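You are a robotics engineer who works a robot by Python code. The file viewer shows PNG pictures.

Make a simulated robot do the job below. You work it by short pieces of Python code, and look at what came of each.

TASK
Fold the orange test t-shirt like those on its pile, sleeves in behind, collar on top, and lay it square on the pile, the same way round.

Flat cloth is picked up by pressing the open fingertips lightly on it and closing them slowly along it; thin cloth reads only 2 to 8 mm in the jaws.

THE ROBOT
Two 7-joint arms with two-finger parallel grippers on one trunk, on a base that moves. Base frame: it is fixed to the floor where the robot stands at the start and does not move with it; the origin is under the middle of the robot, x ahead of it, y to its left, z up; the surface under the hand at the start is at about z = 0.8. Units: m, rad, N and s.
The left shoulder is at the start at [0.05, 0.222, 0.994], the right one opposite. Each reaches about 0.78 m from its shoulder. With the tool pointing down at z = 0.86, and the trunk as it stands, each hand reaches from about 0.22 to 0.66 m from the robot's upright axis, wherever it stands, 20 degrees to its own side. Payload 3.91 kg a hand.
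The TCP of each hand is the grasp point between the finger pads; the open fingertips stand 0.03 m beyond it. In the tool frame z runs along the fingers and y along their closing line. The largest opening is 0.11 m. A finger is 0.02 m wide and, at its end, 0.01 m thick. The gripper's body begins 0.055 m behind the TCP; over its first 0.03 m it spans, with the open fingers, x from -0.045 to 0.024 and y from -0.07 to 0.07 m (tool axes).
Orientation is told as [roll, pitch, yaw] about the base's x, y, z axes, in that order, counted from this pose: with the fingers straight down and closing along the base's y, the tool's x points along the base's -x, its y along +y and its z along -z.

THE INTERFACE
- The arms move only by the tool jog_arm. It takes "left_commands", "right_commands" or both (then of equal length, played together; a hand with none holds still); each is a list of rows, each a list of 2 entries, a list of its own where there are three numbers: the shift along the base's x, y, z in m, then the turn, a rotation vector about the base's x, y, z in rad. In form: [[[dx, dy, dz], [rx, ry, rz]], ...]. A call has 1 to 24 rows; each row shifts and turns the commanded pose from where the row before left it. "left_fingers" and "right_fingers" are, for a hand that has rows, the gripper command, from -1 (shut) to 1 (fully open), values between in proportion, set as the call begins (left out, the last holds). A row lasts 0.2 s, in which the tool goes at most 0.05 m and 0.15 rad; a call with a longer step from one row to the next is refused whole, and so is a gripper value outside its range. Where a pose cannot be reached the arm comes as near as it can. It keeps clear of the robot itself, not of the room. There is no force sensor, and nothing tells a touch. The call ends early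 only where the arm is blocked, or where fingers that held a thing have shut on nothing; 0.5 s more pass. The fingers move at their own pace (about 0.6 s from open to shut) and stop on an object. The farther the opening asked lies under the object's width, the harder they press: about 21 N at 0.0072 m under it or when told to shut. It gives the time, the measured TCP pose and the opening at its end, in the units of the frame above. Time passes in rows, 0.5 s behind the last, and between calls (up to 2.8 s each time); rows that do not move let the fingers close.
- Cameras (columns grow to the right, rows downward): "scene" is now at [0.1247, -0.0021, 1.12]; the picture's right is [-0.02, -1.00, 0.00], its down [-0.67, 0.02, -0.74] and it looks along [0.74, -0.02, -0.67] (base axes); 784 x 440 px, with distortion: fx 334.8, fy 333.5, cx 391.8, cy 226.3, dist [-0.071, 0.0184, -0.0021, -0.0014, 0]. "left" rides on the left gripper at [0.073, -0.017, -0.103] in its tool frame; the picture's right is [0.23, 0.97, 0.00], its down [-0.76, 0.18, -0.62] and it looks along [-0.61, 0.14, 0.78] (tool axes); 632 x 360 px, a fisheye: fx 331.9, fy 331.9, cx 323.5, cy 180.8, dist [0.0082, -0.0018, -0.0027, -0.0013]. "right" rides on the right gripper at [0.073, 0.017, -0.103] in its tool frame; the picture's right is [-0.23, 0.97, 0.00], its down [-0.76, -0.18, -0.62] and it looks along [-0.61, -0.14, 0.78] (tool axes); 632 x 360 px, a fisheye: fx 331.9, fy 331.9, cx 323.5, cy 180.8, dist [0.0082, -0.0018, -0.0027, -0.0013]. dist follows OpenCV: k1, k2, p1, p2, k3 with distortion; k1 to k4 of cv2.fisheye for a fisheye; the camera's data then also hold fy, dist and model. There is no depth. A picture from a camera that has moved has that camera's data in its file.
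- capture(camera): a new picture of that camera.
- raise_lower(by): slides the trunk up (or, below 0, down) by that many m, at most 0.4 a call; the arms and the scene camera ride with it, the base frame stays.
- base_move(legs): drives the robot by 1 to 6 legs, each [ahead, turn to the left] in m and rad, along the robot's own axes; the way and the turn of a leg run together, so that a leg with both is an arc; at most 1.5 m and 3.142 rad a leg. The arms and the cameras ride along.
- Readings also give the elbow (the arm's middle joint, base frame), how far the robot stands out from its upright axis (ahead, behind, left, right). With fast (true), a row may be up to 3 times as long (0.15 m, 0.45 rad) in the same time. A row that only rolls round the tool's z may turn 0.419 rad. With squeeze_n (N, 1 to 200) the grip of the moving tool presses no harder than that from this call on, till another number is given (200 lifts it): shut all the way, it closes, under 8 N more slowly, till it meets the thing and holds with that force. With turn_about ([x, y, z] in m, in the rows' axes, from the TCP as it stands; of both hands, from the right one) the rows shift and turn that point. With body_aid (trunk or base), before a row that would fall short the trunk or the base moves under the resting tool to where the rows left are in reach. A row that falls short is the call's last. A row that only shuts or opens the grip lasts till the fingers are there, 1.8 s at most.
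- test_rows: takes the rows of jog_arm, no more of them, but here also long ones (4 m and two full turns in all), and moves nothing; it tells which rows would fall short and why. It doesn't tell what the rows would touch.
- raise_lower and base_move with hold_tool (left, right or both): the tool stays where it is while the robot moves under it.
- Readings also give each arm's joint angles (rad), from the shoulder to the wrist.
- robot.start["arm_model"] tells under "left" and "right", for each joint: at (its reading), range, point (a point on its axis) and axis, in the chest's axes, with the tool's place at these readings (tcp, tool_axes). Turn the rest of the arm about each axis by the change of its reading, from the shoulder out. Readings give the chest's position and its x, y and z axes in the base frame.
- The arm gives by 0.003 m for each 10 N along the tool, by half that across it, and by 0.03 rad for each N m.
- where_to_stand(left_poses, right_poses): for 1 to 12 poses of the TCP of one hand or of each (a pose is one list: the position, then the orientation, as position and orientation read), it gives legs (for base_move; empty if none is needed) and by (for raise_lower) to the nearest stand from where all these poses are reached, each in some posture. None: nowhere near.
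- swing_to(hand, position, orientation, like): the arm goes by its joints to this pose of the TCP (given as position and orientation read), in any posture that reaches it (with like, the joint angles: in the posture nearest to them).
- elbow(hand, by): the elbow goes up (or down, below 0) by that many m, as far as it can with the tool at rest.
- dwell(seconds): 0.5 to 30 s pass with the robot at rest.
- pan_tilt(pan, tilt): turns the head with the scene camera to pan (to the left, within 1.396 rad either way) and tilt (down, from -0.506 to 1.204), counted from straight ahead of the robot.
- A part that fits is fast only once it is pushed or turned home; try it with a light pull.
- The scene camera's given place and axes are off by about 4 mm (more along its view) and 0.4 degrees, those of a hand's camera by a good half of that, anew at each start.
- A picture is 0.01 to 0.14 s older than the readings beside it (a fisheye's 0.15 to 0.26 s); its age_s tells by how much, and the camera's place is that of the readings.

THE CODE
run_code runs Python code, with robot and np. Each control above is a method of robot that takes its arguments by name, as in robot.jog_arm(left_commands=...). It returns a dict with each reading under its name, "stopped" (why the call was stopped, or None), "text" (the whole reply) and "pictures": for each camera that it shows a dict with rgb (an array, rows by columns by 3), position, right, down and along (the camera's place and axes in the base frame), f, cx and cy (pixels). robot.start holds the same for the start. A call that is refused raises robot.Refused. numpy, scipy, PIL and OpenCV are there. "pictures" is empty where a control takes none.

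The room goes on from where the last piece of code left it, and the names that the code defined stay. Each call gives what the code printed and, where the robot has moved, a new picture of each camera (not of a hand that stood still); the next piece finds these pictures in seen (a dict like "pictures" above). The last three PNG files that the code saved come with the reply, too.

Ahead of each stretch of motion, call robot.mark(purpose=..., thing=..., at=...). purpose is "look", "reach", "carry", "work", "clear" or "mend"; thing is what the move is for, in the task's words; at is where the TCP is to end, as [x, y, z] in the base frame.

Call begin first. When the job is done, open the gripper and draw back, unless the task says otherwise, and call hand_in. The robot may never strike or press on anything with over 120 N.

Request:
begin()

```text
The code runs in /workdir/runs/start0.
time: 0.0
left_position: [0.3541, 0.1935, 1.0471]
left_orientation: [0.0, 0.0, 0.0]
left_opening: 0.11
left_joint angles: [2.618, 0.752, -2.054, 1.822, 2.332, -1.695, 0.93]
left_elbow: [0.173, 0.413, 1.188]
right_position: [0.4373, -0.1599, 1.0905]
right_orientation: [-0.002, 0.0, 0.002]
right_opening: 0.11
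right_joint angles: [2.559, 0.424, -2.168, 1.326, -0.717, 1.733, -2.449]
right_elbow: [0.212, -0.33, 1.22]
trunk travel left (down, up): [-0.236, 0.247]
robot x, y, heading: [-0.0019, -0.0023, -0.003]
stands out: [0.48, 0.29, 0.48, 0.4]
chest position: [0.0, 0.0, 0.9937]
chest axes: [[1.0, 0.0, 0.0], [0.0, 1.0, 0.0], [0.0, 0.0, 1.0]]
head pan, tilt: [-0.024, 0.73]
at 0 s; pictures: scene, right, left
```

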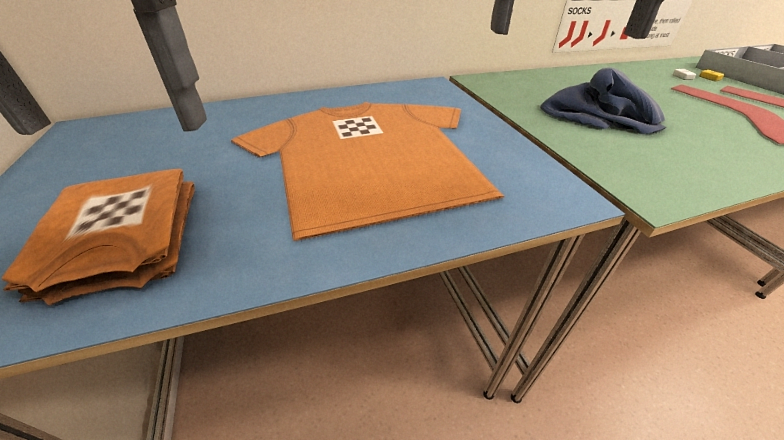

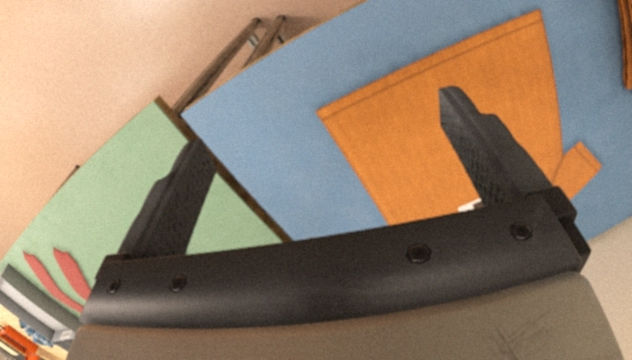

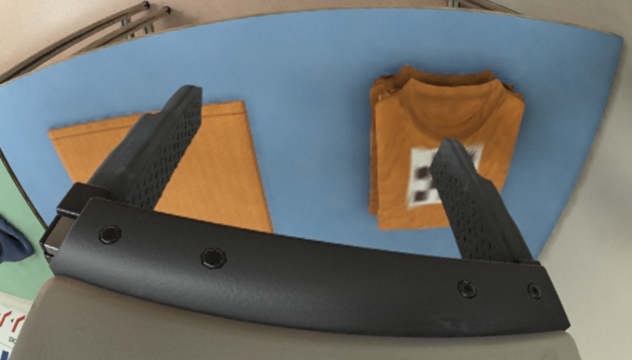

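```python
import numpy as np, cv2, json
from PIL import Image
S=robot.start
print(S.keys())
for k,v in S['pictures'].items():
    print(k,{a:b for a,b in v.items() if a!='rgb'})
print(S['arm_model'])
im=S['pictures']['scene']['rgb']
Image.fromarray(im).resize((784*2,440*2),Image.LANCZOS).save('s0.png')
Image.fromarray(im[150:320,0:230]).resize((230*5,170*5),Image.LANCZOS).save('s1.png')
Image.fromarray(im[85:255,215:520]).resize((305*5,170*5),Image.LANCZOS).save('s2.png')
```

```text
dict_keys(['stopped', 'text', 'time', 'left_position', 'left_orientation', 'left_opening', 'left_joint angles', 'left_elbow', 'right_position', 'right_orientation', 'right_opening', 'right_joint angles', 'right_elbow', 'trunk travel left (down, up)', 'robot x, y, heading', 'stands out', 'chest position', 'chest axes', 'head pan, tilt', 'pictures', 'arm_model'])
scene {'position': array([ 0.1247, -0.0021,  1.12  ]), 'right': array([-0.0243, -0.9997,  0.    ]), 'down': array([-0.667 ,  0.0162, -0.7449]), 'along': array([ 0.7447, -0.0181, -0.6672]), 'f': 334.8, 'cx': 391.8, 'cy': 226.3, 'fy': 333.5, 'dist': array([-0.071 ,  0.0184, -0.0021, -0.0014,  0.    ]), 'model': 'radial', 'age_s': 0.026}
right {'position': array([ 0.3641, -0.1433,  1.1925]), 'right': array([ 0.2277,  0.9737, -0.0013]), 'down': array([ 0.7615, -0.1772,  0.6235]), 'along': array([ 0.6069, -0.143 , -0.7818]), 'f': 331.9, 'cx': 323.5, 'cy': 180.8, 'fy': 331.9, 'dist': array([ 0.0082, -0.0018, -0.0027, -0.0013]), 'model': 'fisheye', 'age_s': 0.179}
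left {'position': array([0.2819, 0.1771, 1.1493]), 'right': array([-2.251e-01,  9.744e-01,  3.000e-04]), 'down': array([0.7617, 0.1758, 0.6236]), 'along': array([ 0.6076,  0.1406, -0.7817]), 'f': 331.9, 'cx': 323.5, 'cy': 180.8, 'fy': 331.9, 'dist': array([ 0.0082, -0.0018, -0.0027, -0.0013]), 'model': 'fisheye', 'age_s': 0.237}
{'left': {'at': [2.6173, 0.75241, -2.05478, 1.8223, 2.33193, -1.69541, 0.93078], 'range': [[-1.15192, 2.96706], [-0.40143, 2.56563], [-2.56563, 2.56563], [0.03491, 2.51327], [-2.86234, 2.86234], [-2.00713, 2.00713], [-3.00197, 3.00197]], 'point': [[0.05, 0.1578, 0.0], [0.05, 0.2222, 0.0], [0.0826, 0.2833, 0.0564], [0.1729, 0.4127, 0.1939], [0.2381, 0.3494, 0.219], [0.3541, 0.1935, 0.2434], [0.3541, 0.1935, 0.1884]], 'axis': [[0.0, -1.0, 0.0], [-0.8657, 0.0, 0.5005], [-0.3654, -0.6834, -0.632], [0.6071, 0.3397, -0.7183], [-0.5925, 0.796, -0.1242], [-0.8022, -0.5971, -0.0001], [-0.0001, -0.0001, 1.0]], 'slides': [False, False, False, False, False, False, False], 'tcp': [0.3541, 0.1935, 0.0534], 'tool_axes': [[-1.0, 0.0002, -0.0001], [0.0002, 1.0, 0.0001], [0.0001, 0.0001, -1.0]]}, 'right': {'at': [2.559, 0.42481, -2.16805, 1.32715, -0.71785, 1.73241, -2.44905], 'range': [[-1.15192, 2.96706], [-0.40143, 2.56563], [-2.56563, 2.56563], [0.03491, 2.51327], [-2.86234, 2.86234], [-2.00713, 2.00713], [-3.00197, 3.00197]], 'point': [[0.05, -0.1578, 0.0], [0.05, -0.2222, 0.0], [0.0948, -0.259, 0.0679], [0.2123, -0.3298, 0.2259], [0.2888, -0.2833, 0.2555], [0.4374, -0.1596, 0.2867], [0.4373, -0.1597, 0.2317]], 'axis': [[0.0, -1.0, 0.0], [0.8351, 0.0, -0.5502], [0.5012, -0.4122, 0.7608], [-0.563, 0.5124, 0.6485], [0.7586, 0.6317, 0.1595], [-0.6397, 0.7686, -0.0011], [-0.0003, -0.0017, -1.0]], 'slides': [False, False, False, False, False, False, False], 'tcp':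 [0.4373, -0.1599, 0.0967], 'tool_axes': [[-1.0, -0.0016, 0.0003], [-0.0016, 1.0, -0.0017], [-0.0003, -0.0017, -1.0]]}}
at 0 s; pictures: s0.png, s1.png, s2.png
```

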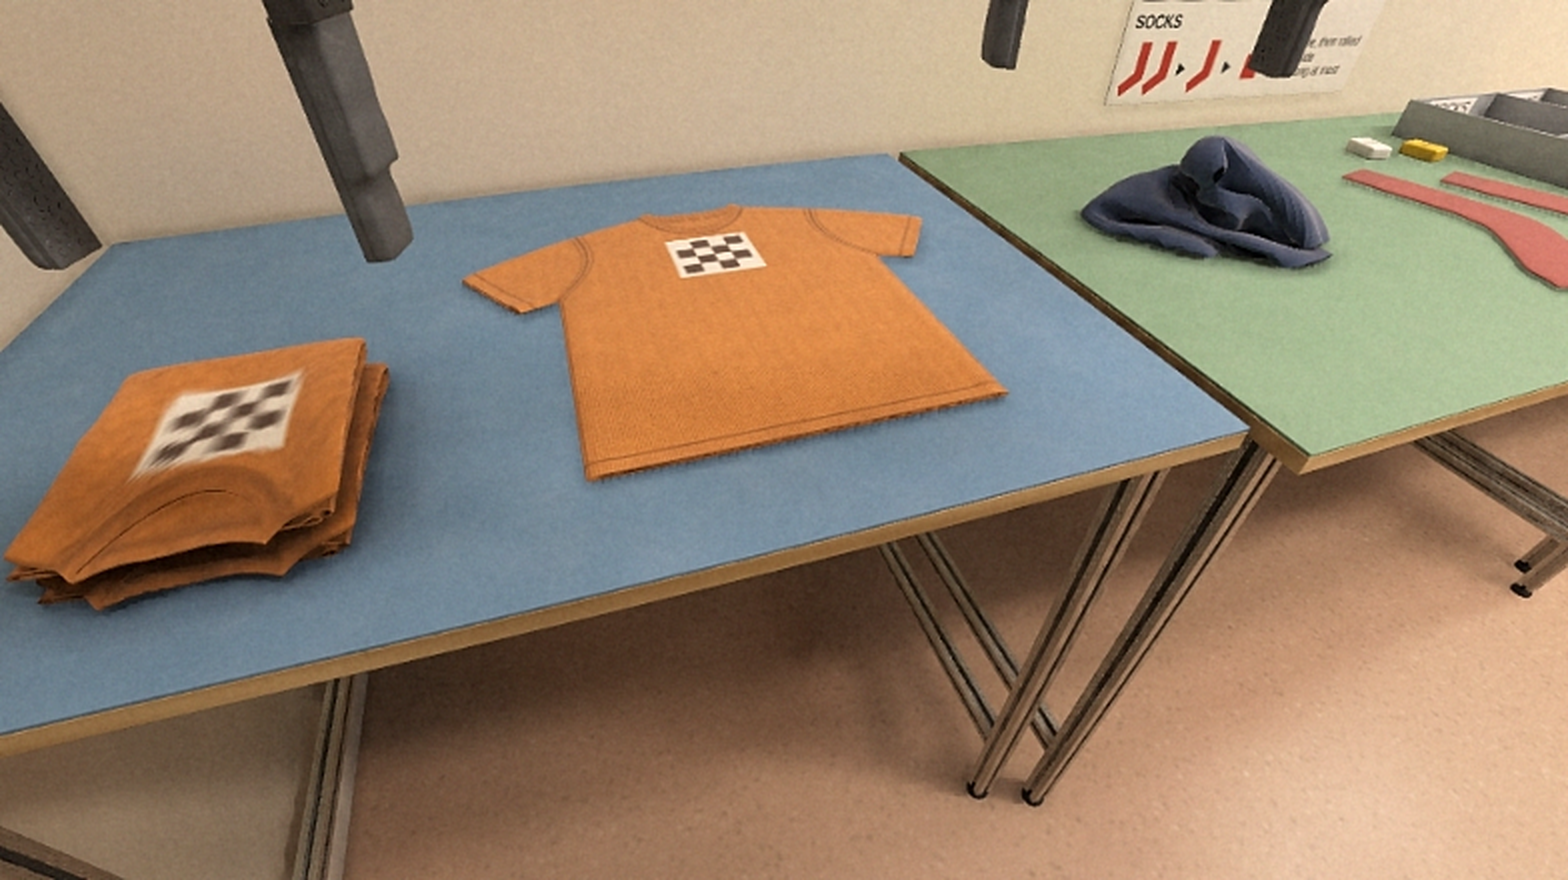

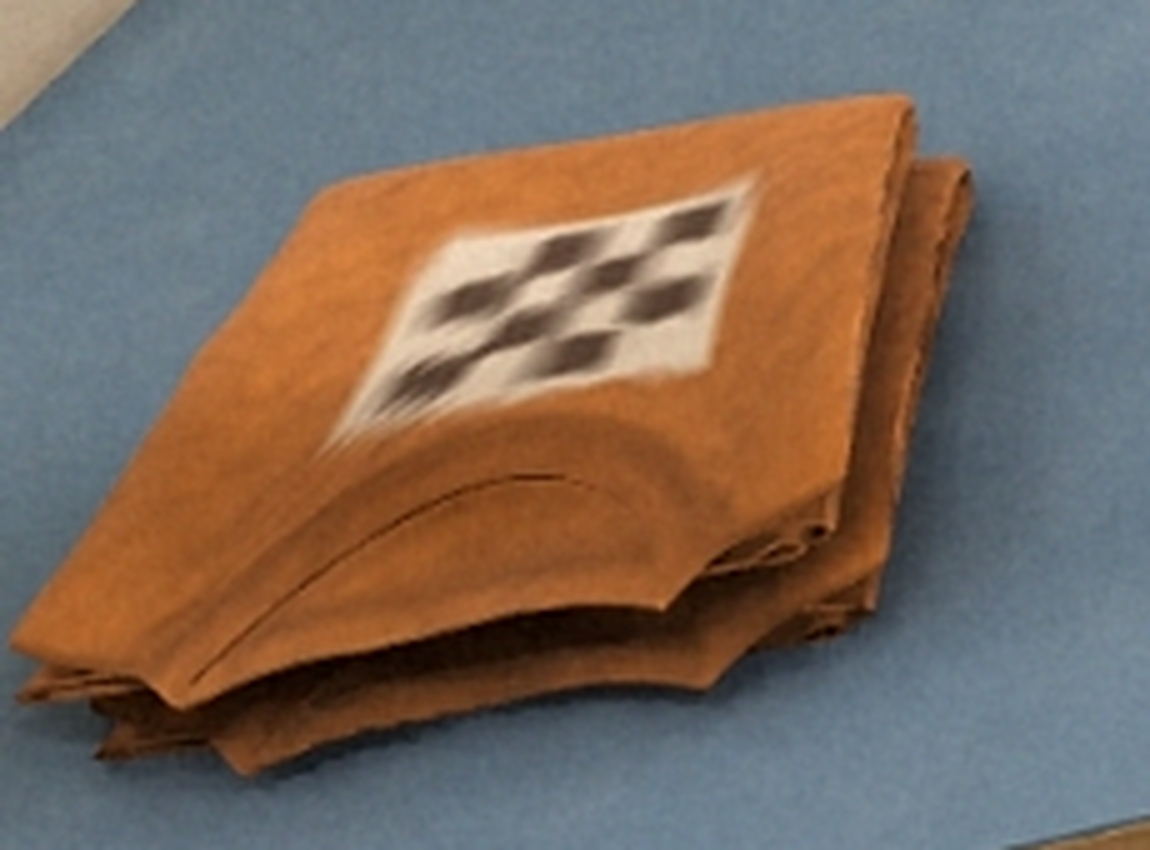

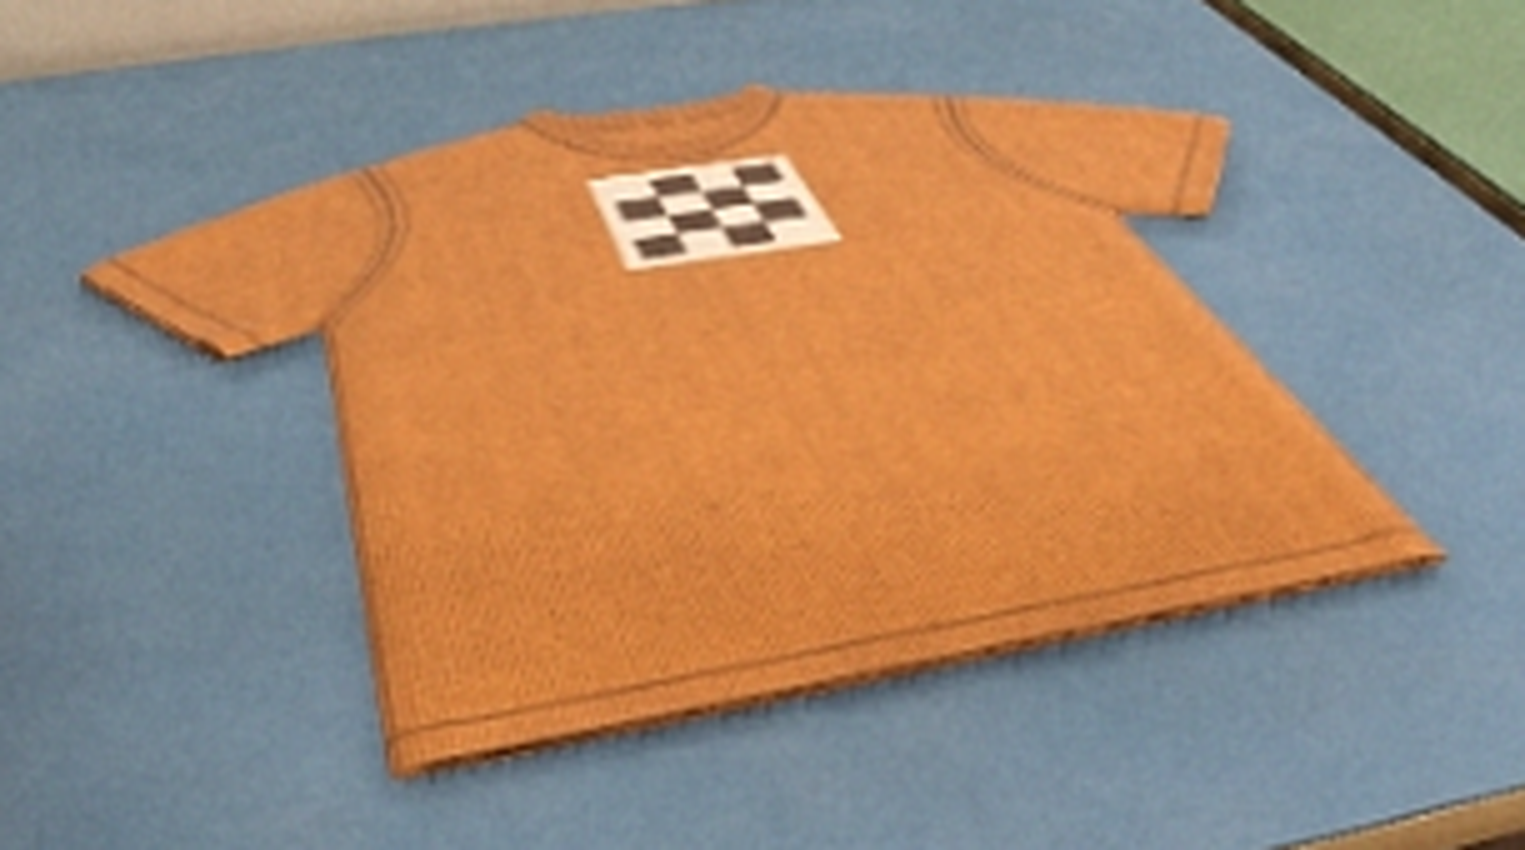

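```python
def camR(c): return np.array([c['right'],c['down'],c['along']],float)
def proj(c,P):
    P=np.atleast_2d(np.array(P,float)); q=(P-c['position'])@camR(c).T
    d=c['dist']
    if c['model']=='fisheye':
        r=np.hypot(q[:,0],q[:,1]); th=np.arctan2(r,q[:,2])
        t=th*(1+d[0]*th**2+d[1]*th**4+d[2]*th**6+d[3]*th**8)
        s=t/np.maximum(r,1e-9); x=q[:,0]*s;y=q[:,1]*s
        x=np.where(th>1.45,1e3,x)
    else:
        z=np.maximum(q[:,2],1e-3); a=q[:,0]/z;b=q[:,1]/z;r2=a*a+b*b
        k=1+d[0]*r2+d[1]*r2**2+d[4]*r2**3
        x=a*k+2*d[2]*a*b+d[3]*(r2+2*a*a); y=b*k+d[2]*(r2+2*b*b)+2*d[3]*a*b
    return np.stack([c['f']*x+c['cx'],c['fy']*y+c['cy']],1)
def ray(c,uv):
    uv=np.array(uv,float).reshape(-1,1,2)
    K=np.array([[c['f'],0,c['cx']],[0,c['fy'],c['cy']],[0,0,1]])
    if c['model']=='fisheye': n=cv2.fisheye.undistortPoints(uv,K,np.array(c['dist'],float))
    else: n=cv2.undistortPointsIter(uv,K,np.array(c['dist'],float),None,None,(3,100,1e-9))
    n=n.reshape(-1,2); v=np.c_[n,np.ones(len(n))]@camR(c)
    return v/np.linalg.norm(v,axis=1,keepdims=True)
def unp(c,uv,z):
    v=ray(c,uv); t=(z-c['position'][2])/v[:,2]
    return c['position']+v*t[:,None]
def tri(obs):
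    A=np.zeros((3,3));b=np.zeros(3)
    for c,uv in obs:
        v=ray(c,uv)[0];M=np.eye(3)-np.outer(v,v);A+=M;b+=M@c['position']
    p=np.linalg.solve(A,b)
    return p,[np.round(proj(c,p)[0]-uv,1) for c,uv in obs]
def ortho(c,z,x0=0.15,x1=1.0,y0=-0.45,y1=0.65,res=0.001,grid=True,name=None):
    xs=np.arange(x1,x0,-res);ys=np.arange(y1,y0,-res)
    X,Y=np.meshgrid(xs,ys,indexing='ij')
    uv=proj(c,np.c_[X.ravel(),Y.ravel(),np.full(X.size,z)]).astype(np.float32)
    o=cv2.remap(np.ascontiguousarray(c['rgb']),uv[:,0].reshape(X.shape),uv[:,1].reshape(X.shape),cv2.INTER_CUBIC)
    if grid:
        g=o.copy()
        for x in np.arange(np.ceil(x0*20)/20,x1,0.05):
            r=int(round((x1-x)/res));cv2.line(g,(0,r),(g.shape[1],r),(255,255,255),1)
        for y in np.arange(np.ceil(y0*20)/20,y1,0.05):
            r=int(round((y1-y)/res));cv2.line(g,(r,0),(r,g.shape[0]),(255,255,255),1)
        o=cv2.addWeighted(o,0.75,g,0.25,0)
        for x in np.arange(np.ceil(x0*20)/20,x1,0.05):
            r=int(round((x1-x)/res));cv2.putText(o,'%.2f'%x,(0,r),0,0.4,(255,255,0),1)
        for y in np.arange(np.ceil(y0*20)/20,y1,0.05):
            r=int(round((y1-y)/res));cv2.putText(o,'%.2f'%y,(r-15,12),0,0.4,(255,255,0),1)
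    if name: Image.fromarray(o).save(name)
    return o
P0=S['pictures']
np.set_printoptions(precision=4,suppress=True)
print(tri([(P0['scene'],(294,239.5)),(P0['left'],(244,100)),(P0['right'],(541,10))]))
print(tri([(P0['scene'],(504,196)),(P0['left'],(48,130)),(P0['right'],(317,111))]))
print(tri([(P0['scene'],(624,215)),(P0['right'],(182,115))]))
ortho(P0['scene'],0.8,name='o0.png');ortho(P0['left'],0.8,name='o1.png');ortho(P0['right'],0.8,name='o2.png');
```

```text
(array([0.4576, 0.1232, 0.7997]), [array([1.1, 0.2]), array([0.5, 0.5]), array([ 0.5, -0.4])])
(array([ 0.5535, -0.1961,  0.7978]), [array([ 1., -0.]), array([0.3, 0.4]), array([ 0.6, -0.3])])
(array([ 0.516 , -0.3884,  0.7848]), [array([1. , 0.1]), array([0.9, 0.1])])
at 0 s; pictures: o0.png, o1.png, o2.png
```

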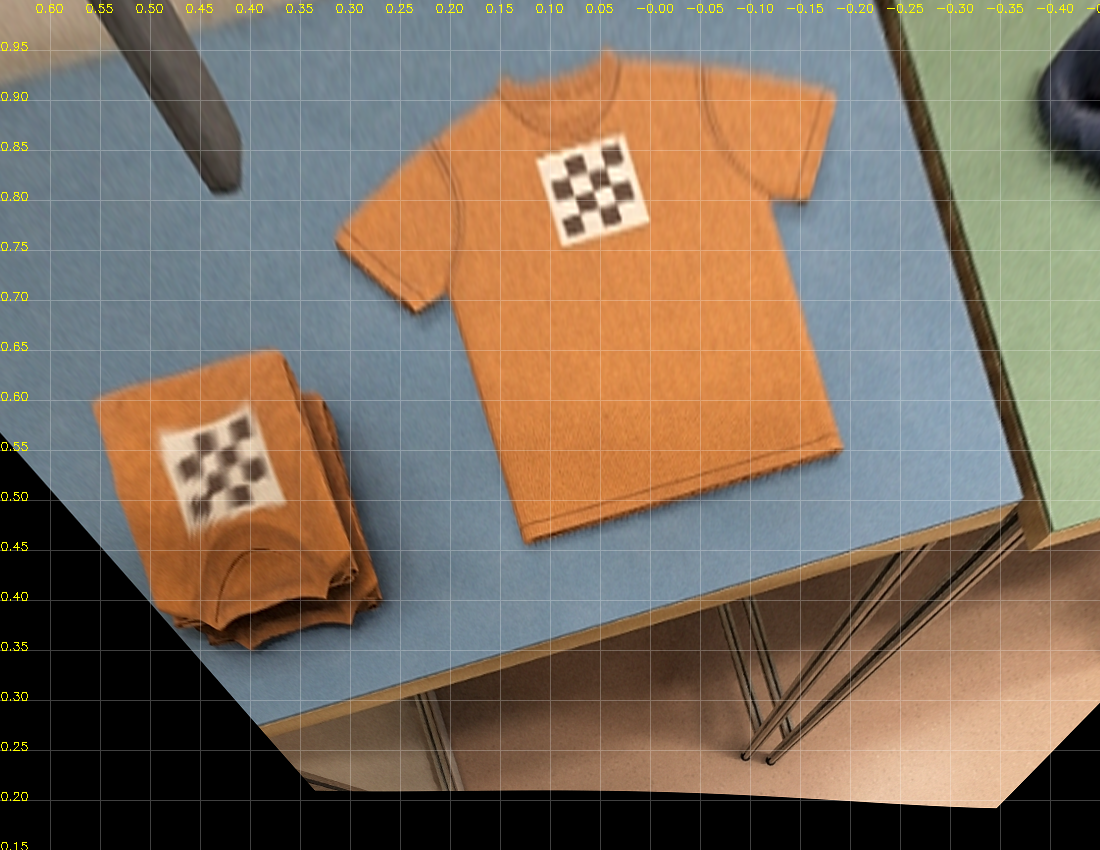

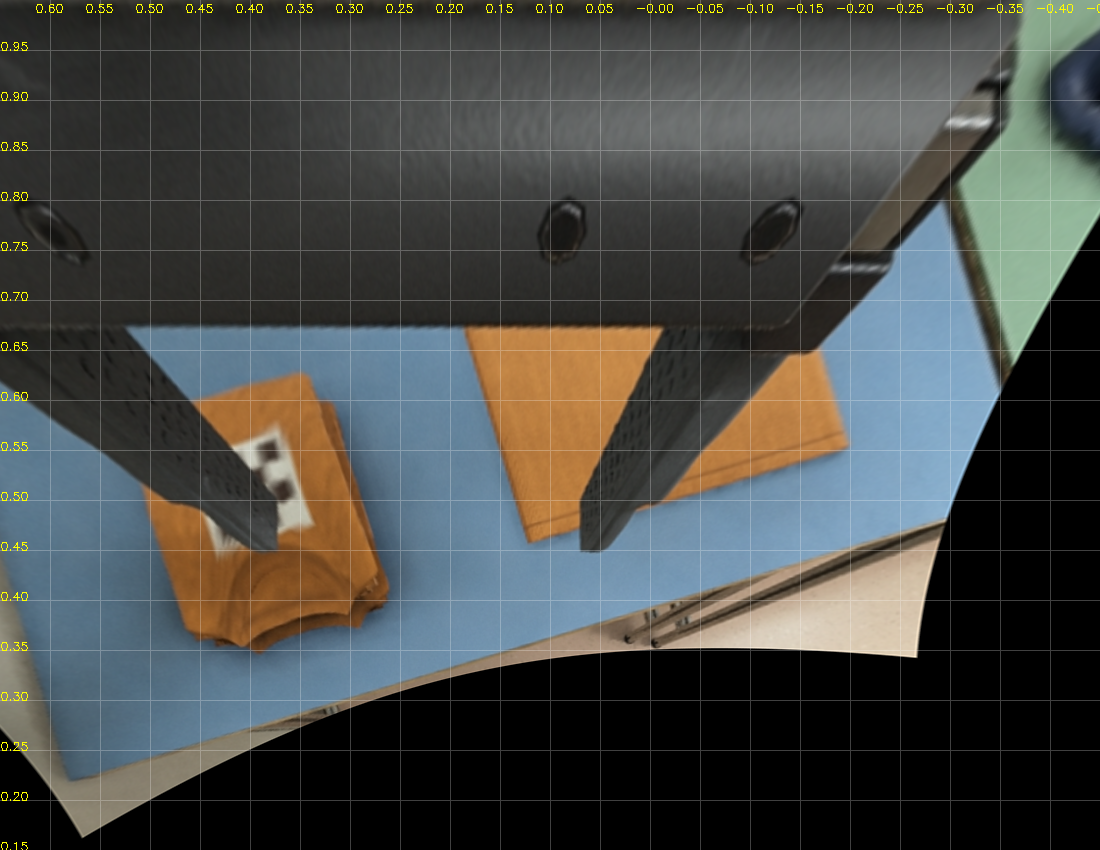

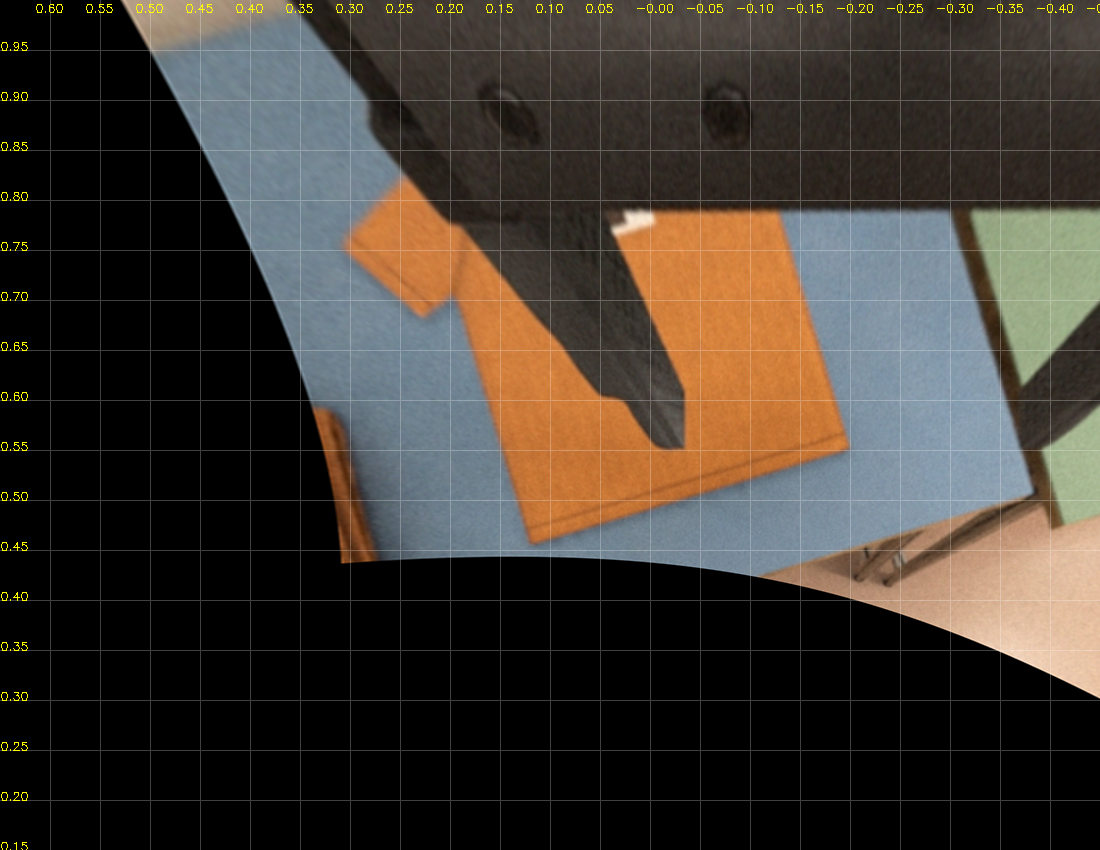

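```python
robot.mark(purpose="look",thing="the pile and the room under the table",at=[0.3541,0.1935,1.0471])
r=robot.pan_tilt(pan=0.6,tilt=0.95)
print(r['text'])
cA=r['pictures'].get('scene') or robot.capture(camera='scene')['pictures']['scene']
Image.fromarray(cA['rgb']).resize((784*2,440*2),Image.LANCZOS).save('s0.png')
```

```text
time: 1.4
left_position: [0.3541, 0.1935, 1.0471]
left_orientation: [0.0, 0.0, 0.0]
left_opening: 0.11
left_joint angles: [2.618, 0.752, -2.054, 1.822, 2.332, -1.695, 0.93]
left_elbow: [0.173, 0.413, 1.188]
right_position: [0.4373, -0.1599, 1.0905]
right_orientation: [-0.002, 0.0, 0.002]
right_opening: 0.11
right_joint angles: [2.559, 0.424, -2.168, 1.326, -0.717, 1.733, -2.449]
right_elbow: [0.212, -0.33, 1.22]
trunk travel left (down, up): [-0.236, 0.247]
robot x, y, heading: [-0.0019, -0.0023, -0.003]
stands out: [0.48, 0.29, 0.48, 0.4]
chest position: [0.0, 0.0, 0.9938]
chest axes: [[1.0, 0.0, 0.0], [0.0, 1.0, 0.0], [0.0, 0.0, 1.0]]
head pan, tilt: [0.599, 0.949]
at 1 s; pictures: scene, s0.png
```

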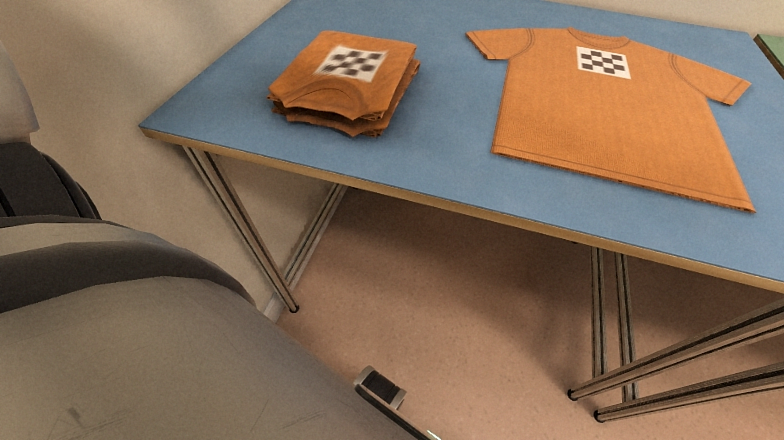

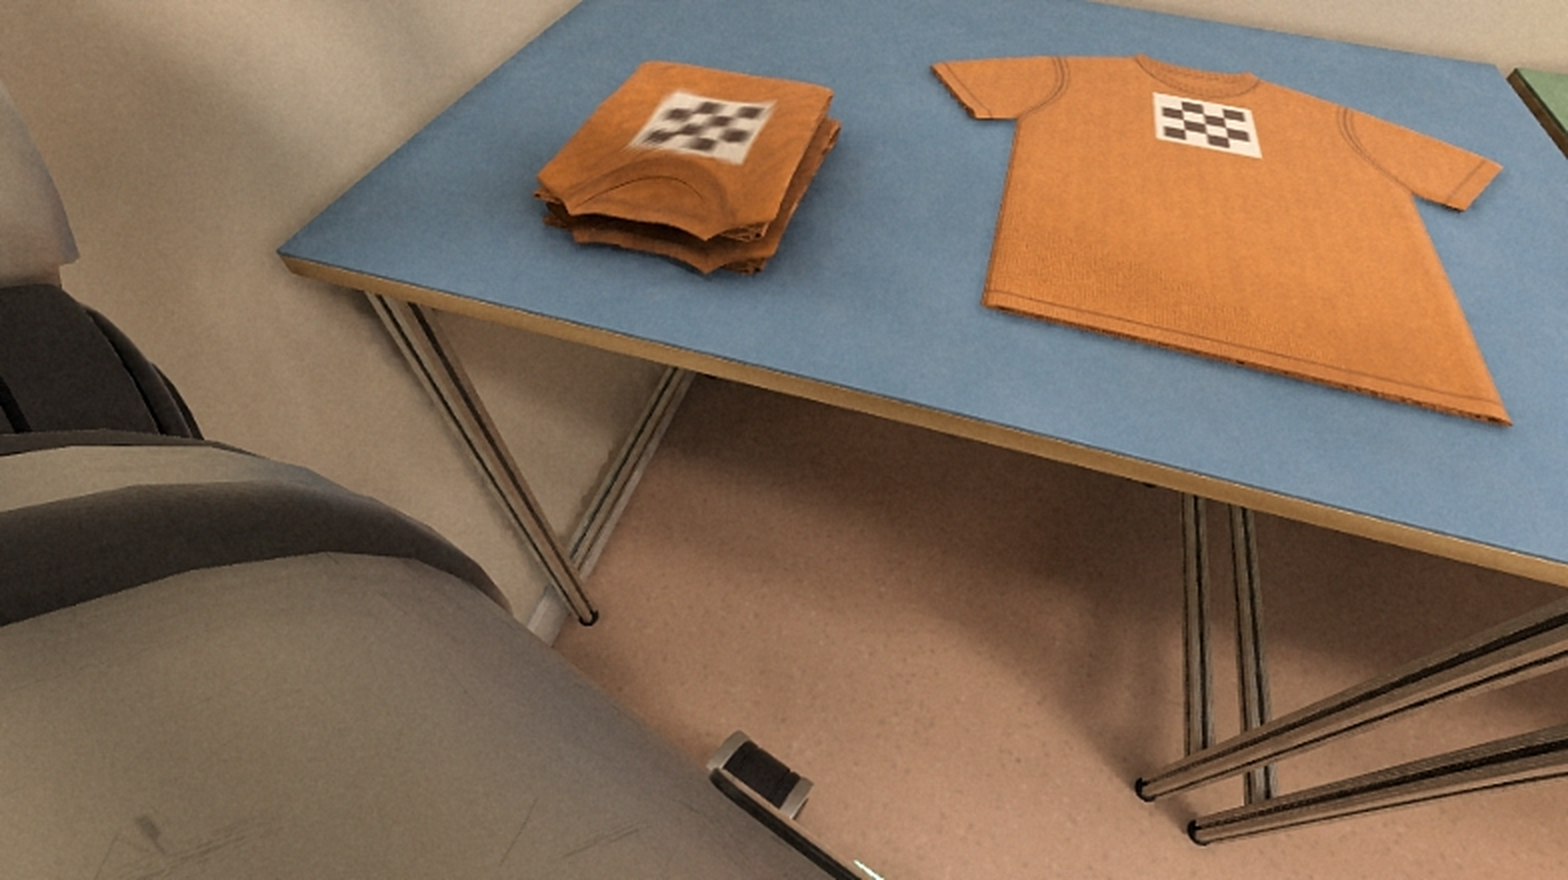

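```python
def cap(cam,n=1):
    cs=[robot.capture(camera=cam)['pictures'][cam] for i in range(n)]
    c=dict(cs[-1]); c['rgb']=np.mean([x['rgb'].astype(float) for x in cs],0).round().astype(np.uint8); return c
def crop(c,x0,y0,x1,y1,s,name,g=1.0):
    a=c['rgb'][y0:y1,x0:x1]
    if g!=1: a=(255*(a/255.)**g).astype(np.uint8)
    Image.fromarray(a).resize(((x1-x0)*s,(y1-y0)*s),Image.BICUBIC).save(name)
cA=seen['scene']
print({a:b for a,b in cA.items() if a!='rgb'})
print('feet',unp(cA,[(294,309),(571,396),(598,417)],0.0))
print('table corners',unp(cA,[(139,126),(748,32)],0.793), unp(P0['scene'],[(624,215),(445,77),(55,122)],0.793))
print('base bit',unp(cA,[(370,366),(406,392)],0.1),unp(cA,[(370,366),(406,392)],0.25))
crop(cA,255,20,435,145,7,'a.png',0.8)
crop(P0['left'],355,55,535,240,6,'b.png',0.8)
crop(cA,540,15,660,90,10,'c.png')
```

```text
{'position': array([0.1007, 0.0414, 1.1026]), 'right': array([ 0.5637, -0.826 ,  0.    ]), 'down': array([-0.6718, -0.4585, -0.5817]), 'along': array([ 0.4805,  0.3279, -0.8134]), 'f': 334.8, 'cx': 391.8, 'cy': 226.3, 'fy': 333.5, 'dist': array([-0.071 ,  0.0184, -0.0021, -0.0014,  0.    ]), 'model': 'radial', 'age_s': 0.041}
feet [[ 0.2681  0.5661  0.    ]
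 [ 0.5313 -0.3286  0.    ]
 [ 0.5185 -0.4173  0.    ]]
table corners [[ 0.2219  0.5885  0.793 ]
 [ 1.1576 -0.1862  0.793 ]] [[ 0.5067 -0.3775  0.793 ]
 [ 1.1605 -0.1877  0.793 ]
 [ 0.8903  0.802   0.793 ]]
base bit [[0.2498 0.2184 0.1   ]
 [0.2493 0.095  0.1   ]] [[0.2275 0.1919 0.25  ]
 [0.2271 0.087  0.25  ]]
at 1 s; pictures: a.png, b.png, c.png
```

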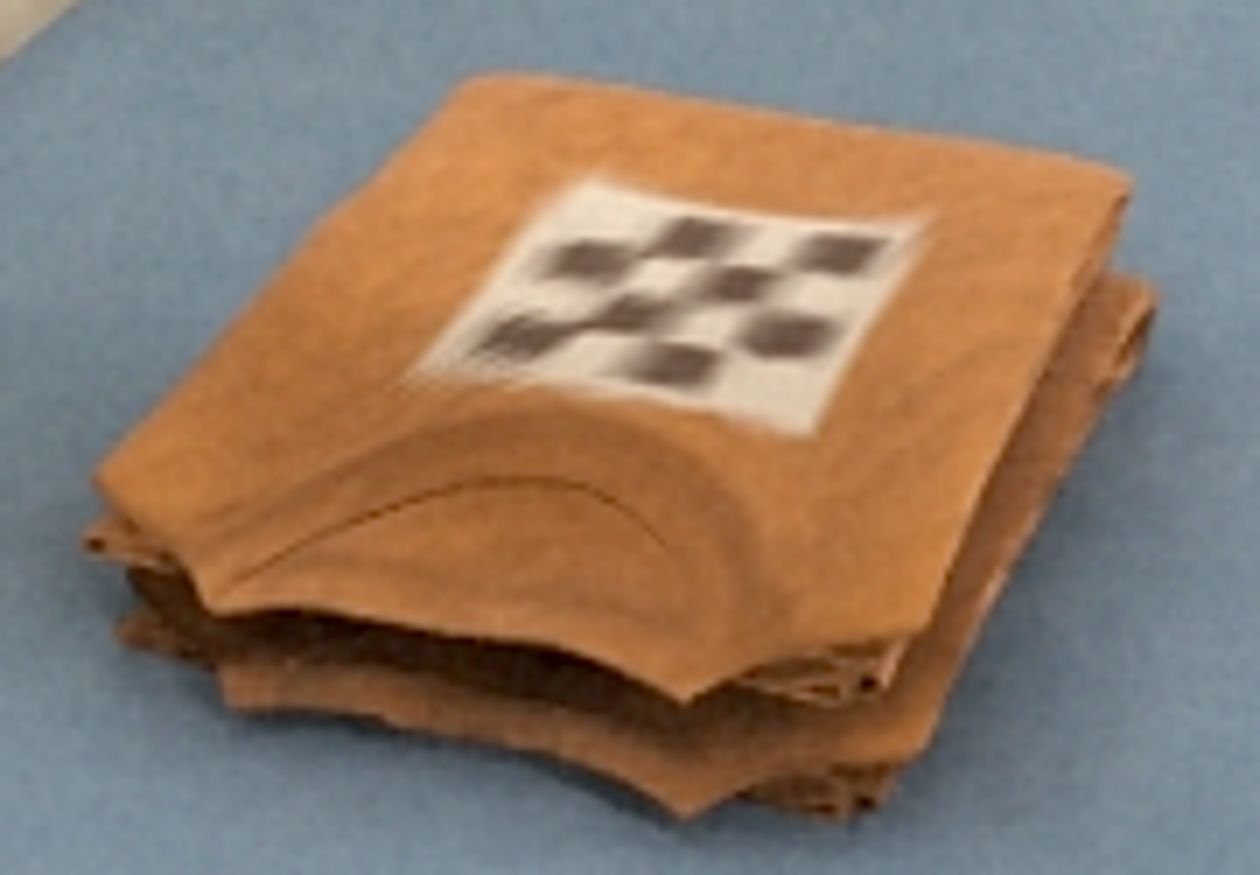

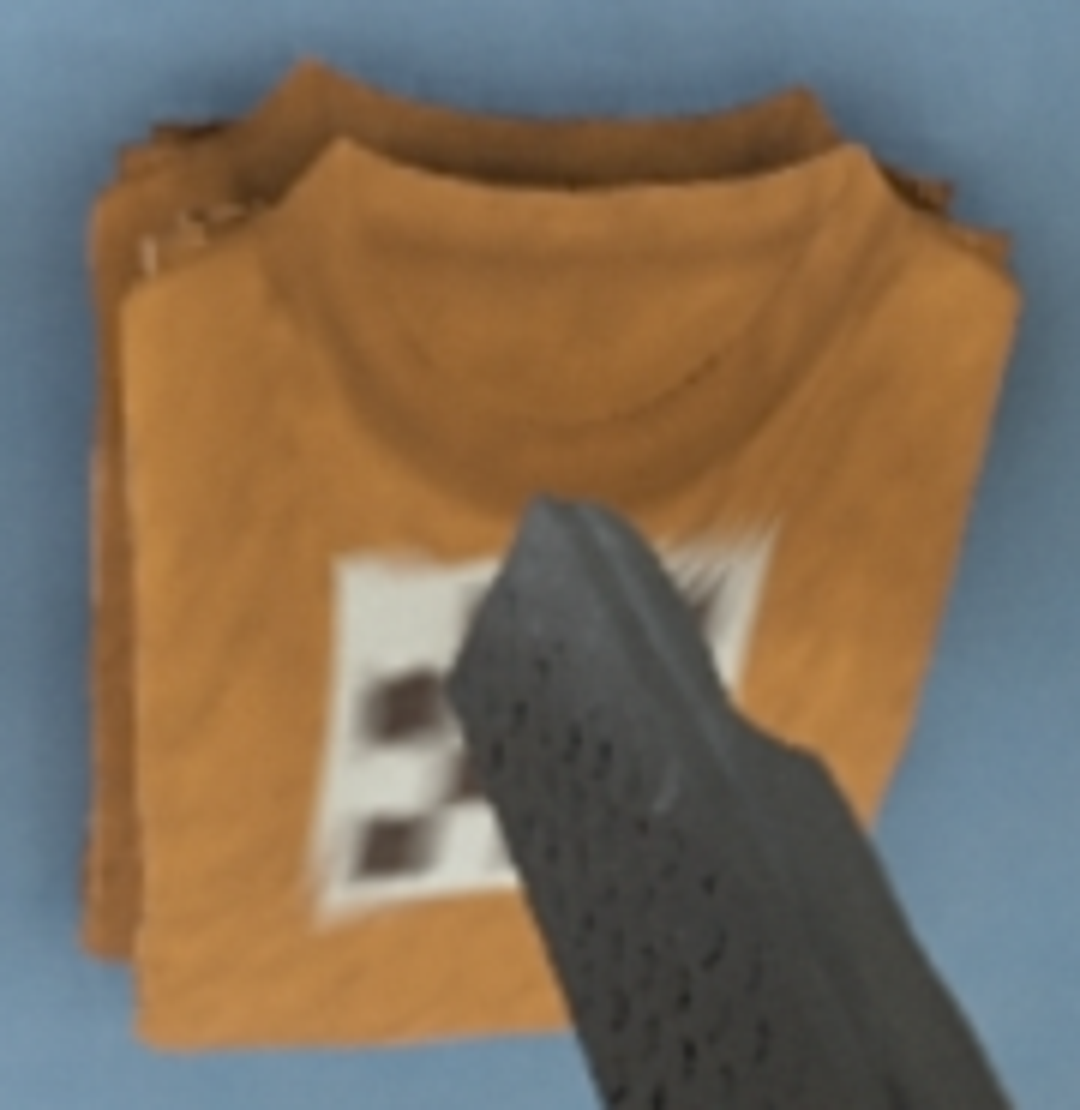

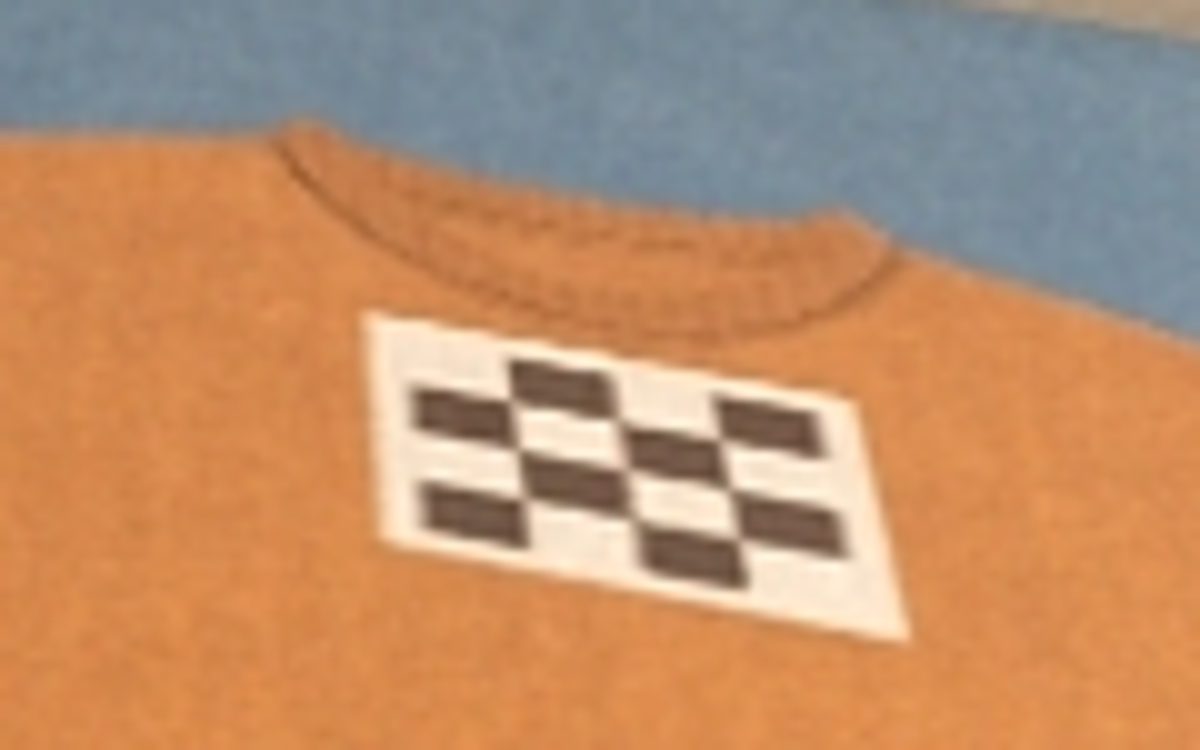

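```python
def A_(x,y): return (255+(x+.5)/7-.5,20+(y+.5)/7-.5)
def L_(x,y): return (355+(x+.5)/6-.5,55+(y+.5)/6-.5)
def S_(x,y): return (0+(x+.5)/5-.5,150+(y+.5)/5-.5)
th=np.arctan2(0.5067-0.2219,0.5885+0.3775); print(th,np.degrees(th))
Rt=np.array([[np.cos(th),-np.sin(th),0],[np.sin(th),np.cos(th),0],[0,0,1]])
def T(p): return np.array(p,float)@Rt      # base->table
def B(p): return np.array(p,float)@Rt.T    # table->base
F={'neckR':((688,700),(343,137),(665,608)),'neckL':((215,612),(858,145),(180,708)),'shR':((925,632),(127,300),(843,485)),'shL':((95,478),(1020,292),(12,643)),
'farR':((1130,180),(140,1045),(912,98)),'low neckR':((688,818),(310,58),(708,688)),'low neckL':((235,708),(805,88),(245,775)),'low farR':((1155,288),(85,952),(970,163)),'low shR':((928,750),(92,210),(885,560)),'printc':((812,435),(338,560),(708,370))}
for k,(a,l,s) in F.items():
    p,e=tri([(cA,A_(*a)),(P0['left'],L_(*l)),(P0['scene'],S_(*s))]); print(k,T(p),e)
print('farL',T(unp(cA,[A_(470,78)],0.828)))
print('table',T([[0.2219,0.5885,0],[0.5067,-0.3775,0],[1.1605,-0.1877,0],[0.8903,0.802,0]]),'feet',T([[0.2681,0.5661,0],[0.5313,-0.3286,0]]))
def orthoT(c,z,u0=0.3,u1=1.1,v0=-0.55,v1=0.55,res=0.001,name=None,g=1.0):
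    c=dict(c)
    for k in ['position','right','down','along']: c[k]=T(c[k])
    if g!=1: c['rgb']=(255*(c['rgb']/255.)**g).astype(np.uint8)
    return ortho(c,z,u0,u1,v0,v1,res,True,name)
orthoT(cA,0.798,name='o0.png');orthoT(cA,0.83,0.4,0.75,0.05,0.45,0.0004,name='o1.png');
```

```text
0.2867014472292709 16.426782906529912
neckR [0.4442 0.1743 0.8291] [array([-0.7, -0.6]), array([ 0. , -0.2]), array([1.2, 0.1])]
neckL [0.4434 0.2748 0.829 ] [array([-0.9, -0.9]), array([ 0. , -0.1]), array([1.9, 0.3])]
shR [0.4725 0.1369 0.8329] [array([-0.8, -0.4]), array([ 0.6, -0.7]), array([ 1.7, -0.5])]
shL [0.4695 0.3147 0.8355] [array([-0.5, -0.7]), array([ 0.2, -0.1]), array([1.6, 0.4])]
farR [0.6628 0.1474 0.8321] [array([-0.1, -0.8]), array([ 0.7, -0.5]), array([1.1, 0.2])]
low neckR [0.4369 0.1733 0.8074] [array([-0.5, -0.8]), array([ 0.4, -0.3]), array([1.4, 0.2])]
low neckL [0.4398 0.2733 0.8085] [array([-0.5, -0.5]), array([ 0.5, -0.3]), array([ 1.8, -0.1])]
low farR [0.6513 0.1361 0.8118] [array([ 0.3, -0.3]), array([ 0.8, -0.4]), array([ 0.5, -0.1])]
low shR [0.4631 0.1333 0.8135] [array([-0.7, -0.7]), array([ 0.9, -0.7]), array([ 2. , -0.3])]
printc [0.5278 0.1793 0.835 ] [array([-0.3, -0.6]), array([ 0.7, -0.5]), array([ 1.4, -0.1])]
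farL [[0.6705 0.3252 0.828 ]]
table [[ 0.3793  0.5017  0.    ]
 [ 0.3793 -0.5054  0.    ]
 [ 1.0601 -0.5082  0.    ]
 [ 1.0808  0.5175  0.    ]] feet [[ 0.4172  0.4672  0.    ]
 [ 0.4167 -0.4654  0.    ]]
at 1 s; pictures: o0.png, o1.png
```

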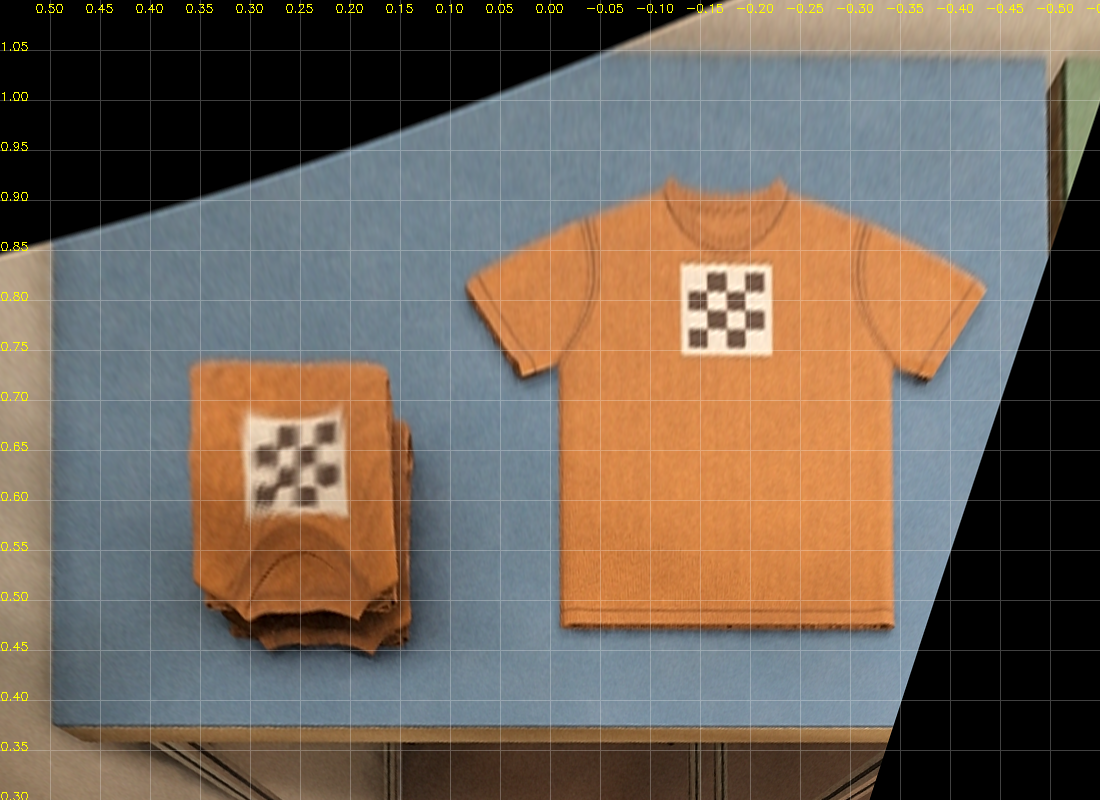

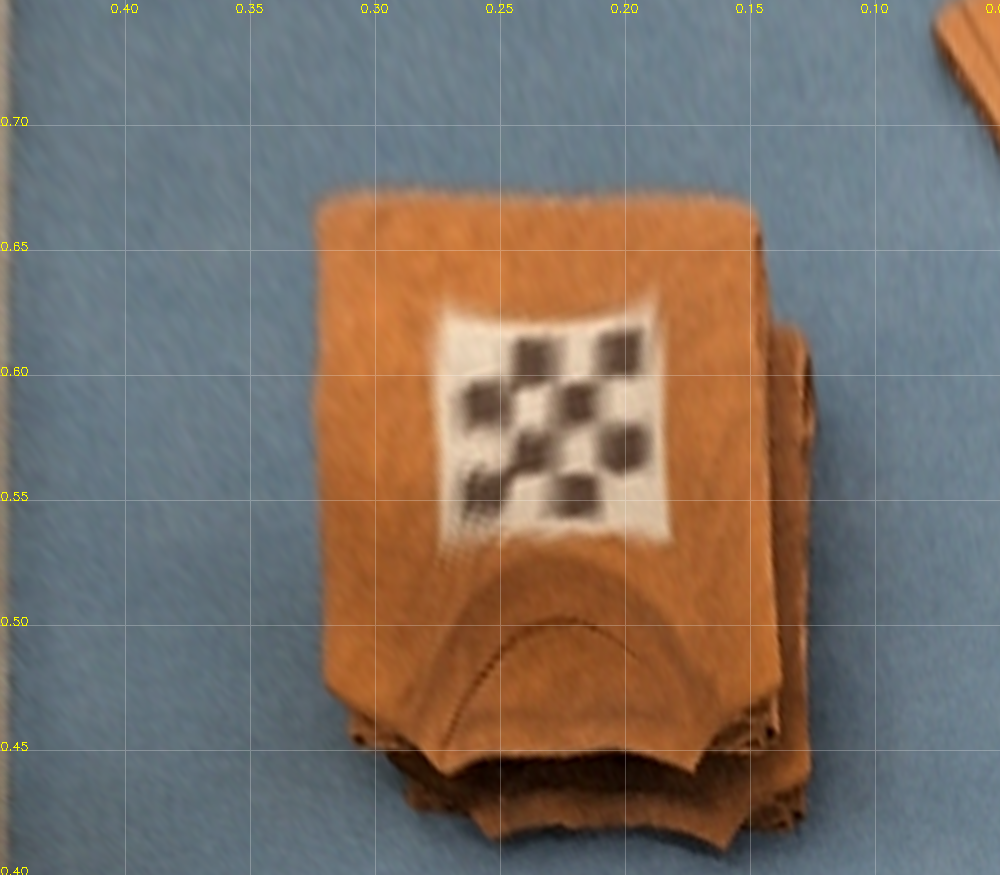

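```python
robot.mark(purpose="look",thing="the room between the robot and the table",at=[0.3541,0.1935,1.0471])
r=robot.pan_tilt(pan=0.0,tilt=1.2)
cB=r['pictures'].get('scene') or cap('scene')
print({a:b for a,b in cB.items() if a!='rgb'})
im=cB['rgb'].copy()
for x in [0.05,0.1,0.15,0.2,0.25]:
    uv=proj(cB,[[x,y,0.78] for y in np.linspace(-.3,.3,13)]).astype(np.int32); cv2.polylines(im,[uv],False,(0,255,0),1); cv2.putText(im,str(x),tuple(int(t) for t in uv[6]),0,0.4,(255,255,0),1)
Image.fromarray(im).resize((784*2,440*2),Image.LANCZOS).save('s0.png')
```

```text
{'position': array([0.0965, 0.0001, 1.0863]), 'right': array([ 0.0017, -1.    ,  0.    ]), 'down': array([-0.9316, -0.0016, -0.3634]), 'along': array([ 0.3634,  0.0006, -0.9316]), 'f': 334.8, 'cx': 391.8, 'cy': 226.3, 'fy': 333.5, 'dist': array([-0.071 ,  0.0184, -0.0021, -0.0014,  0.    ]), 'model': 'radial', 'age_s': 0.037}
at 3 s; pictures: scene, s0.png
```

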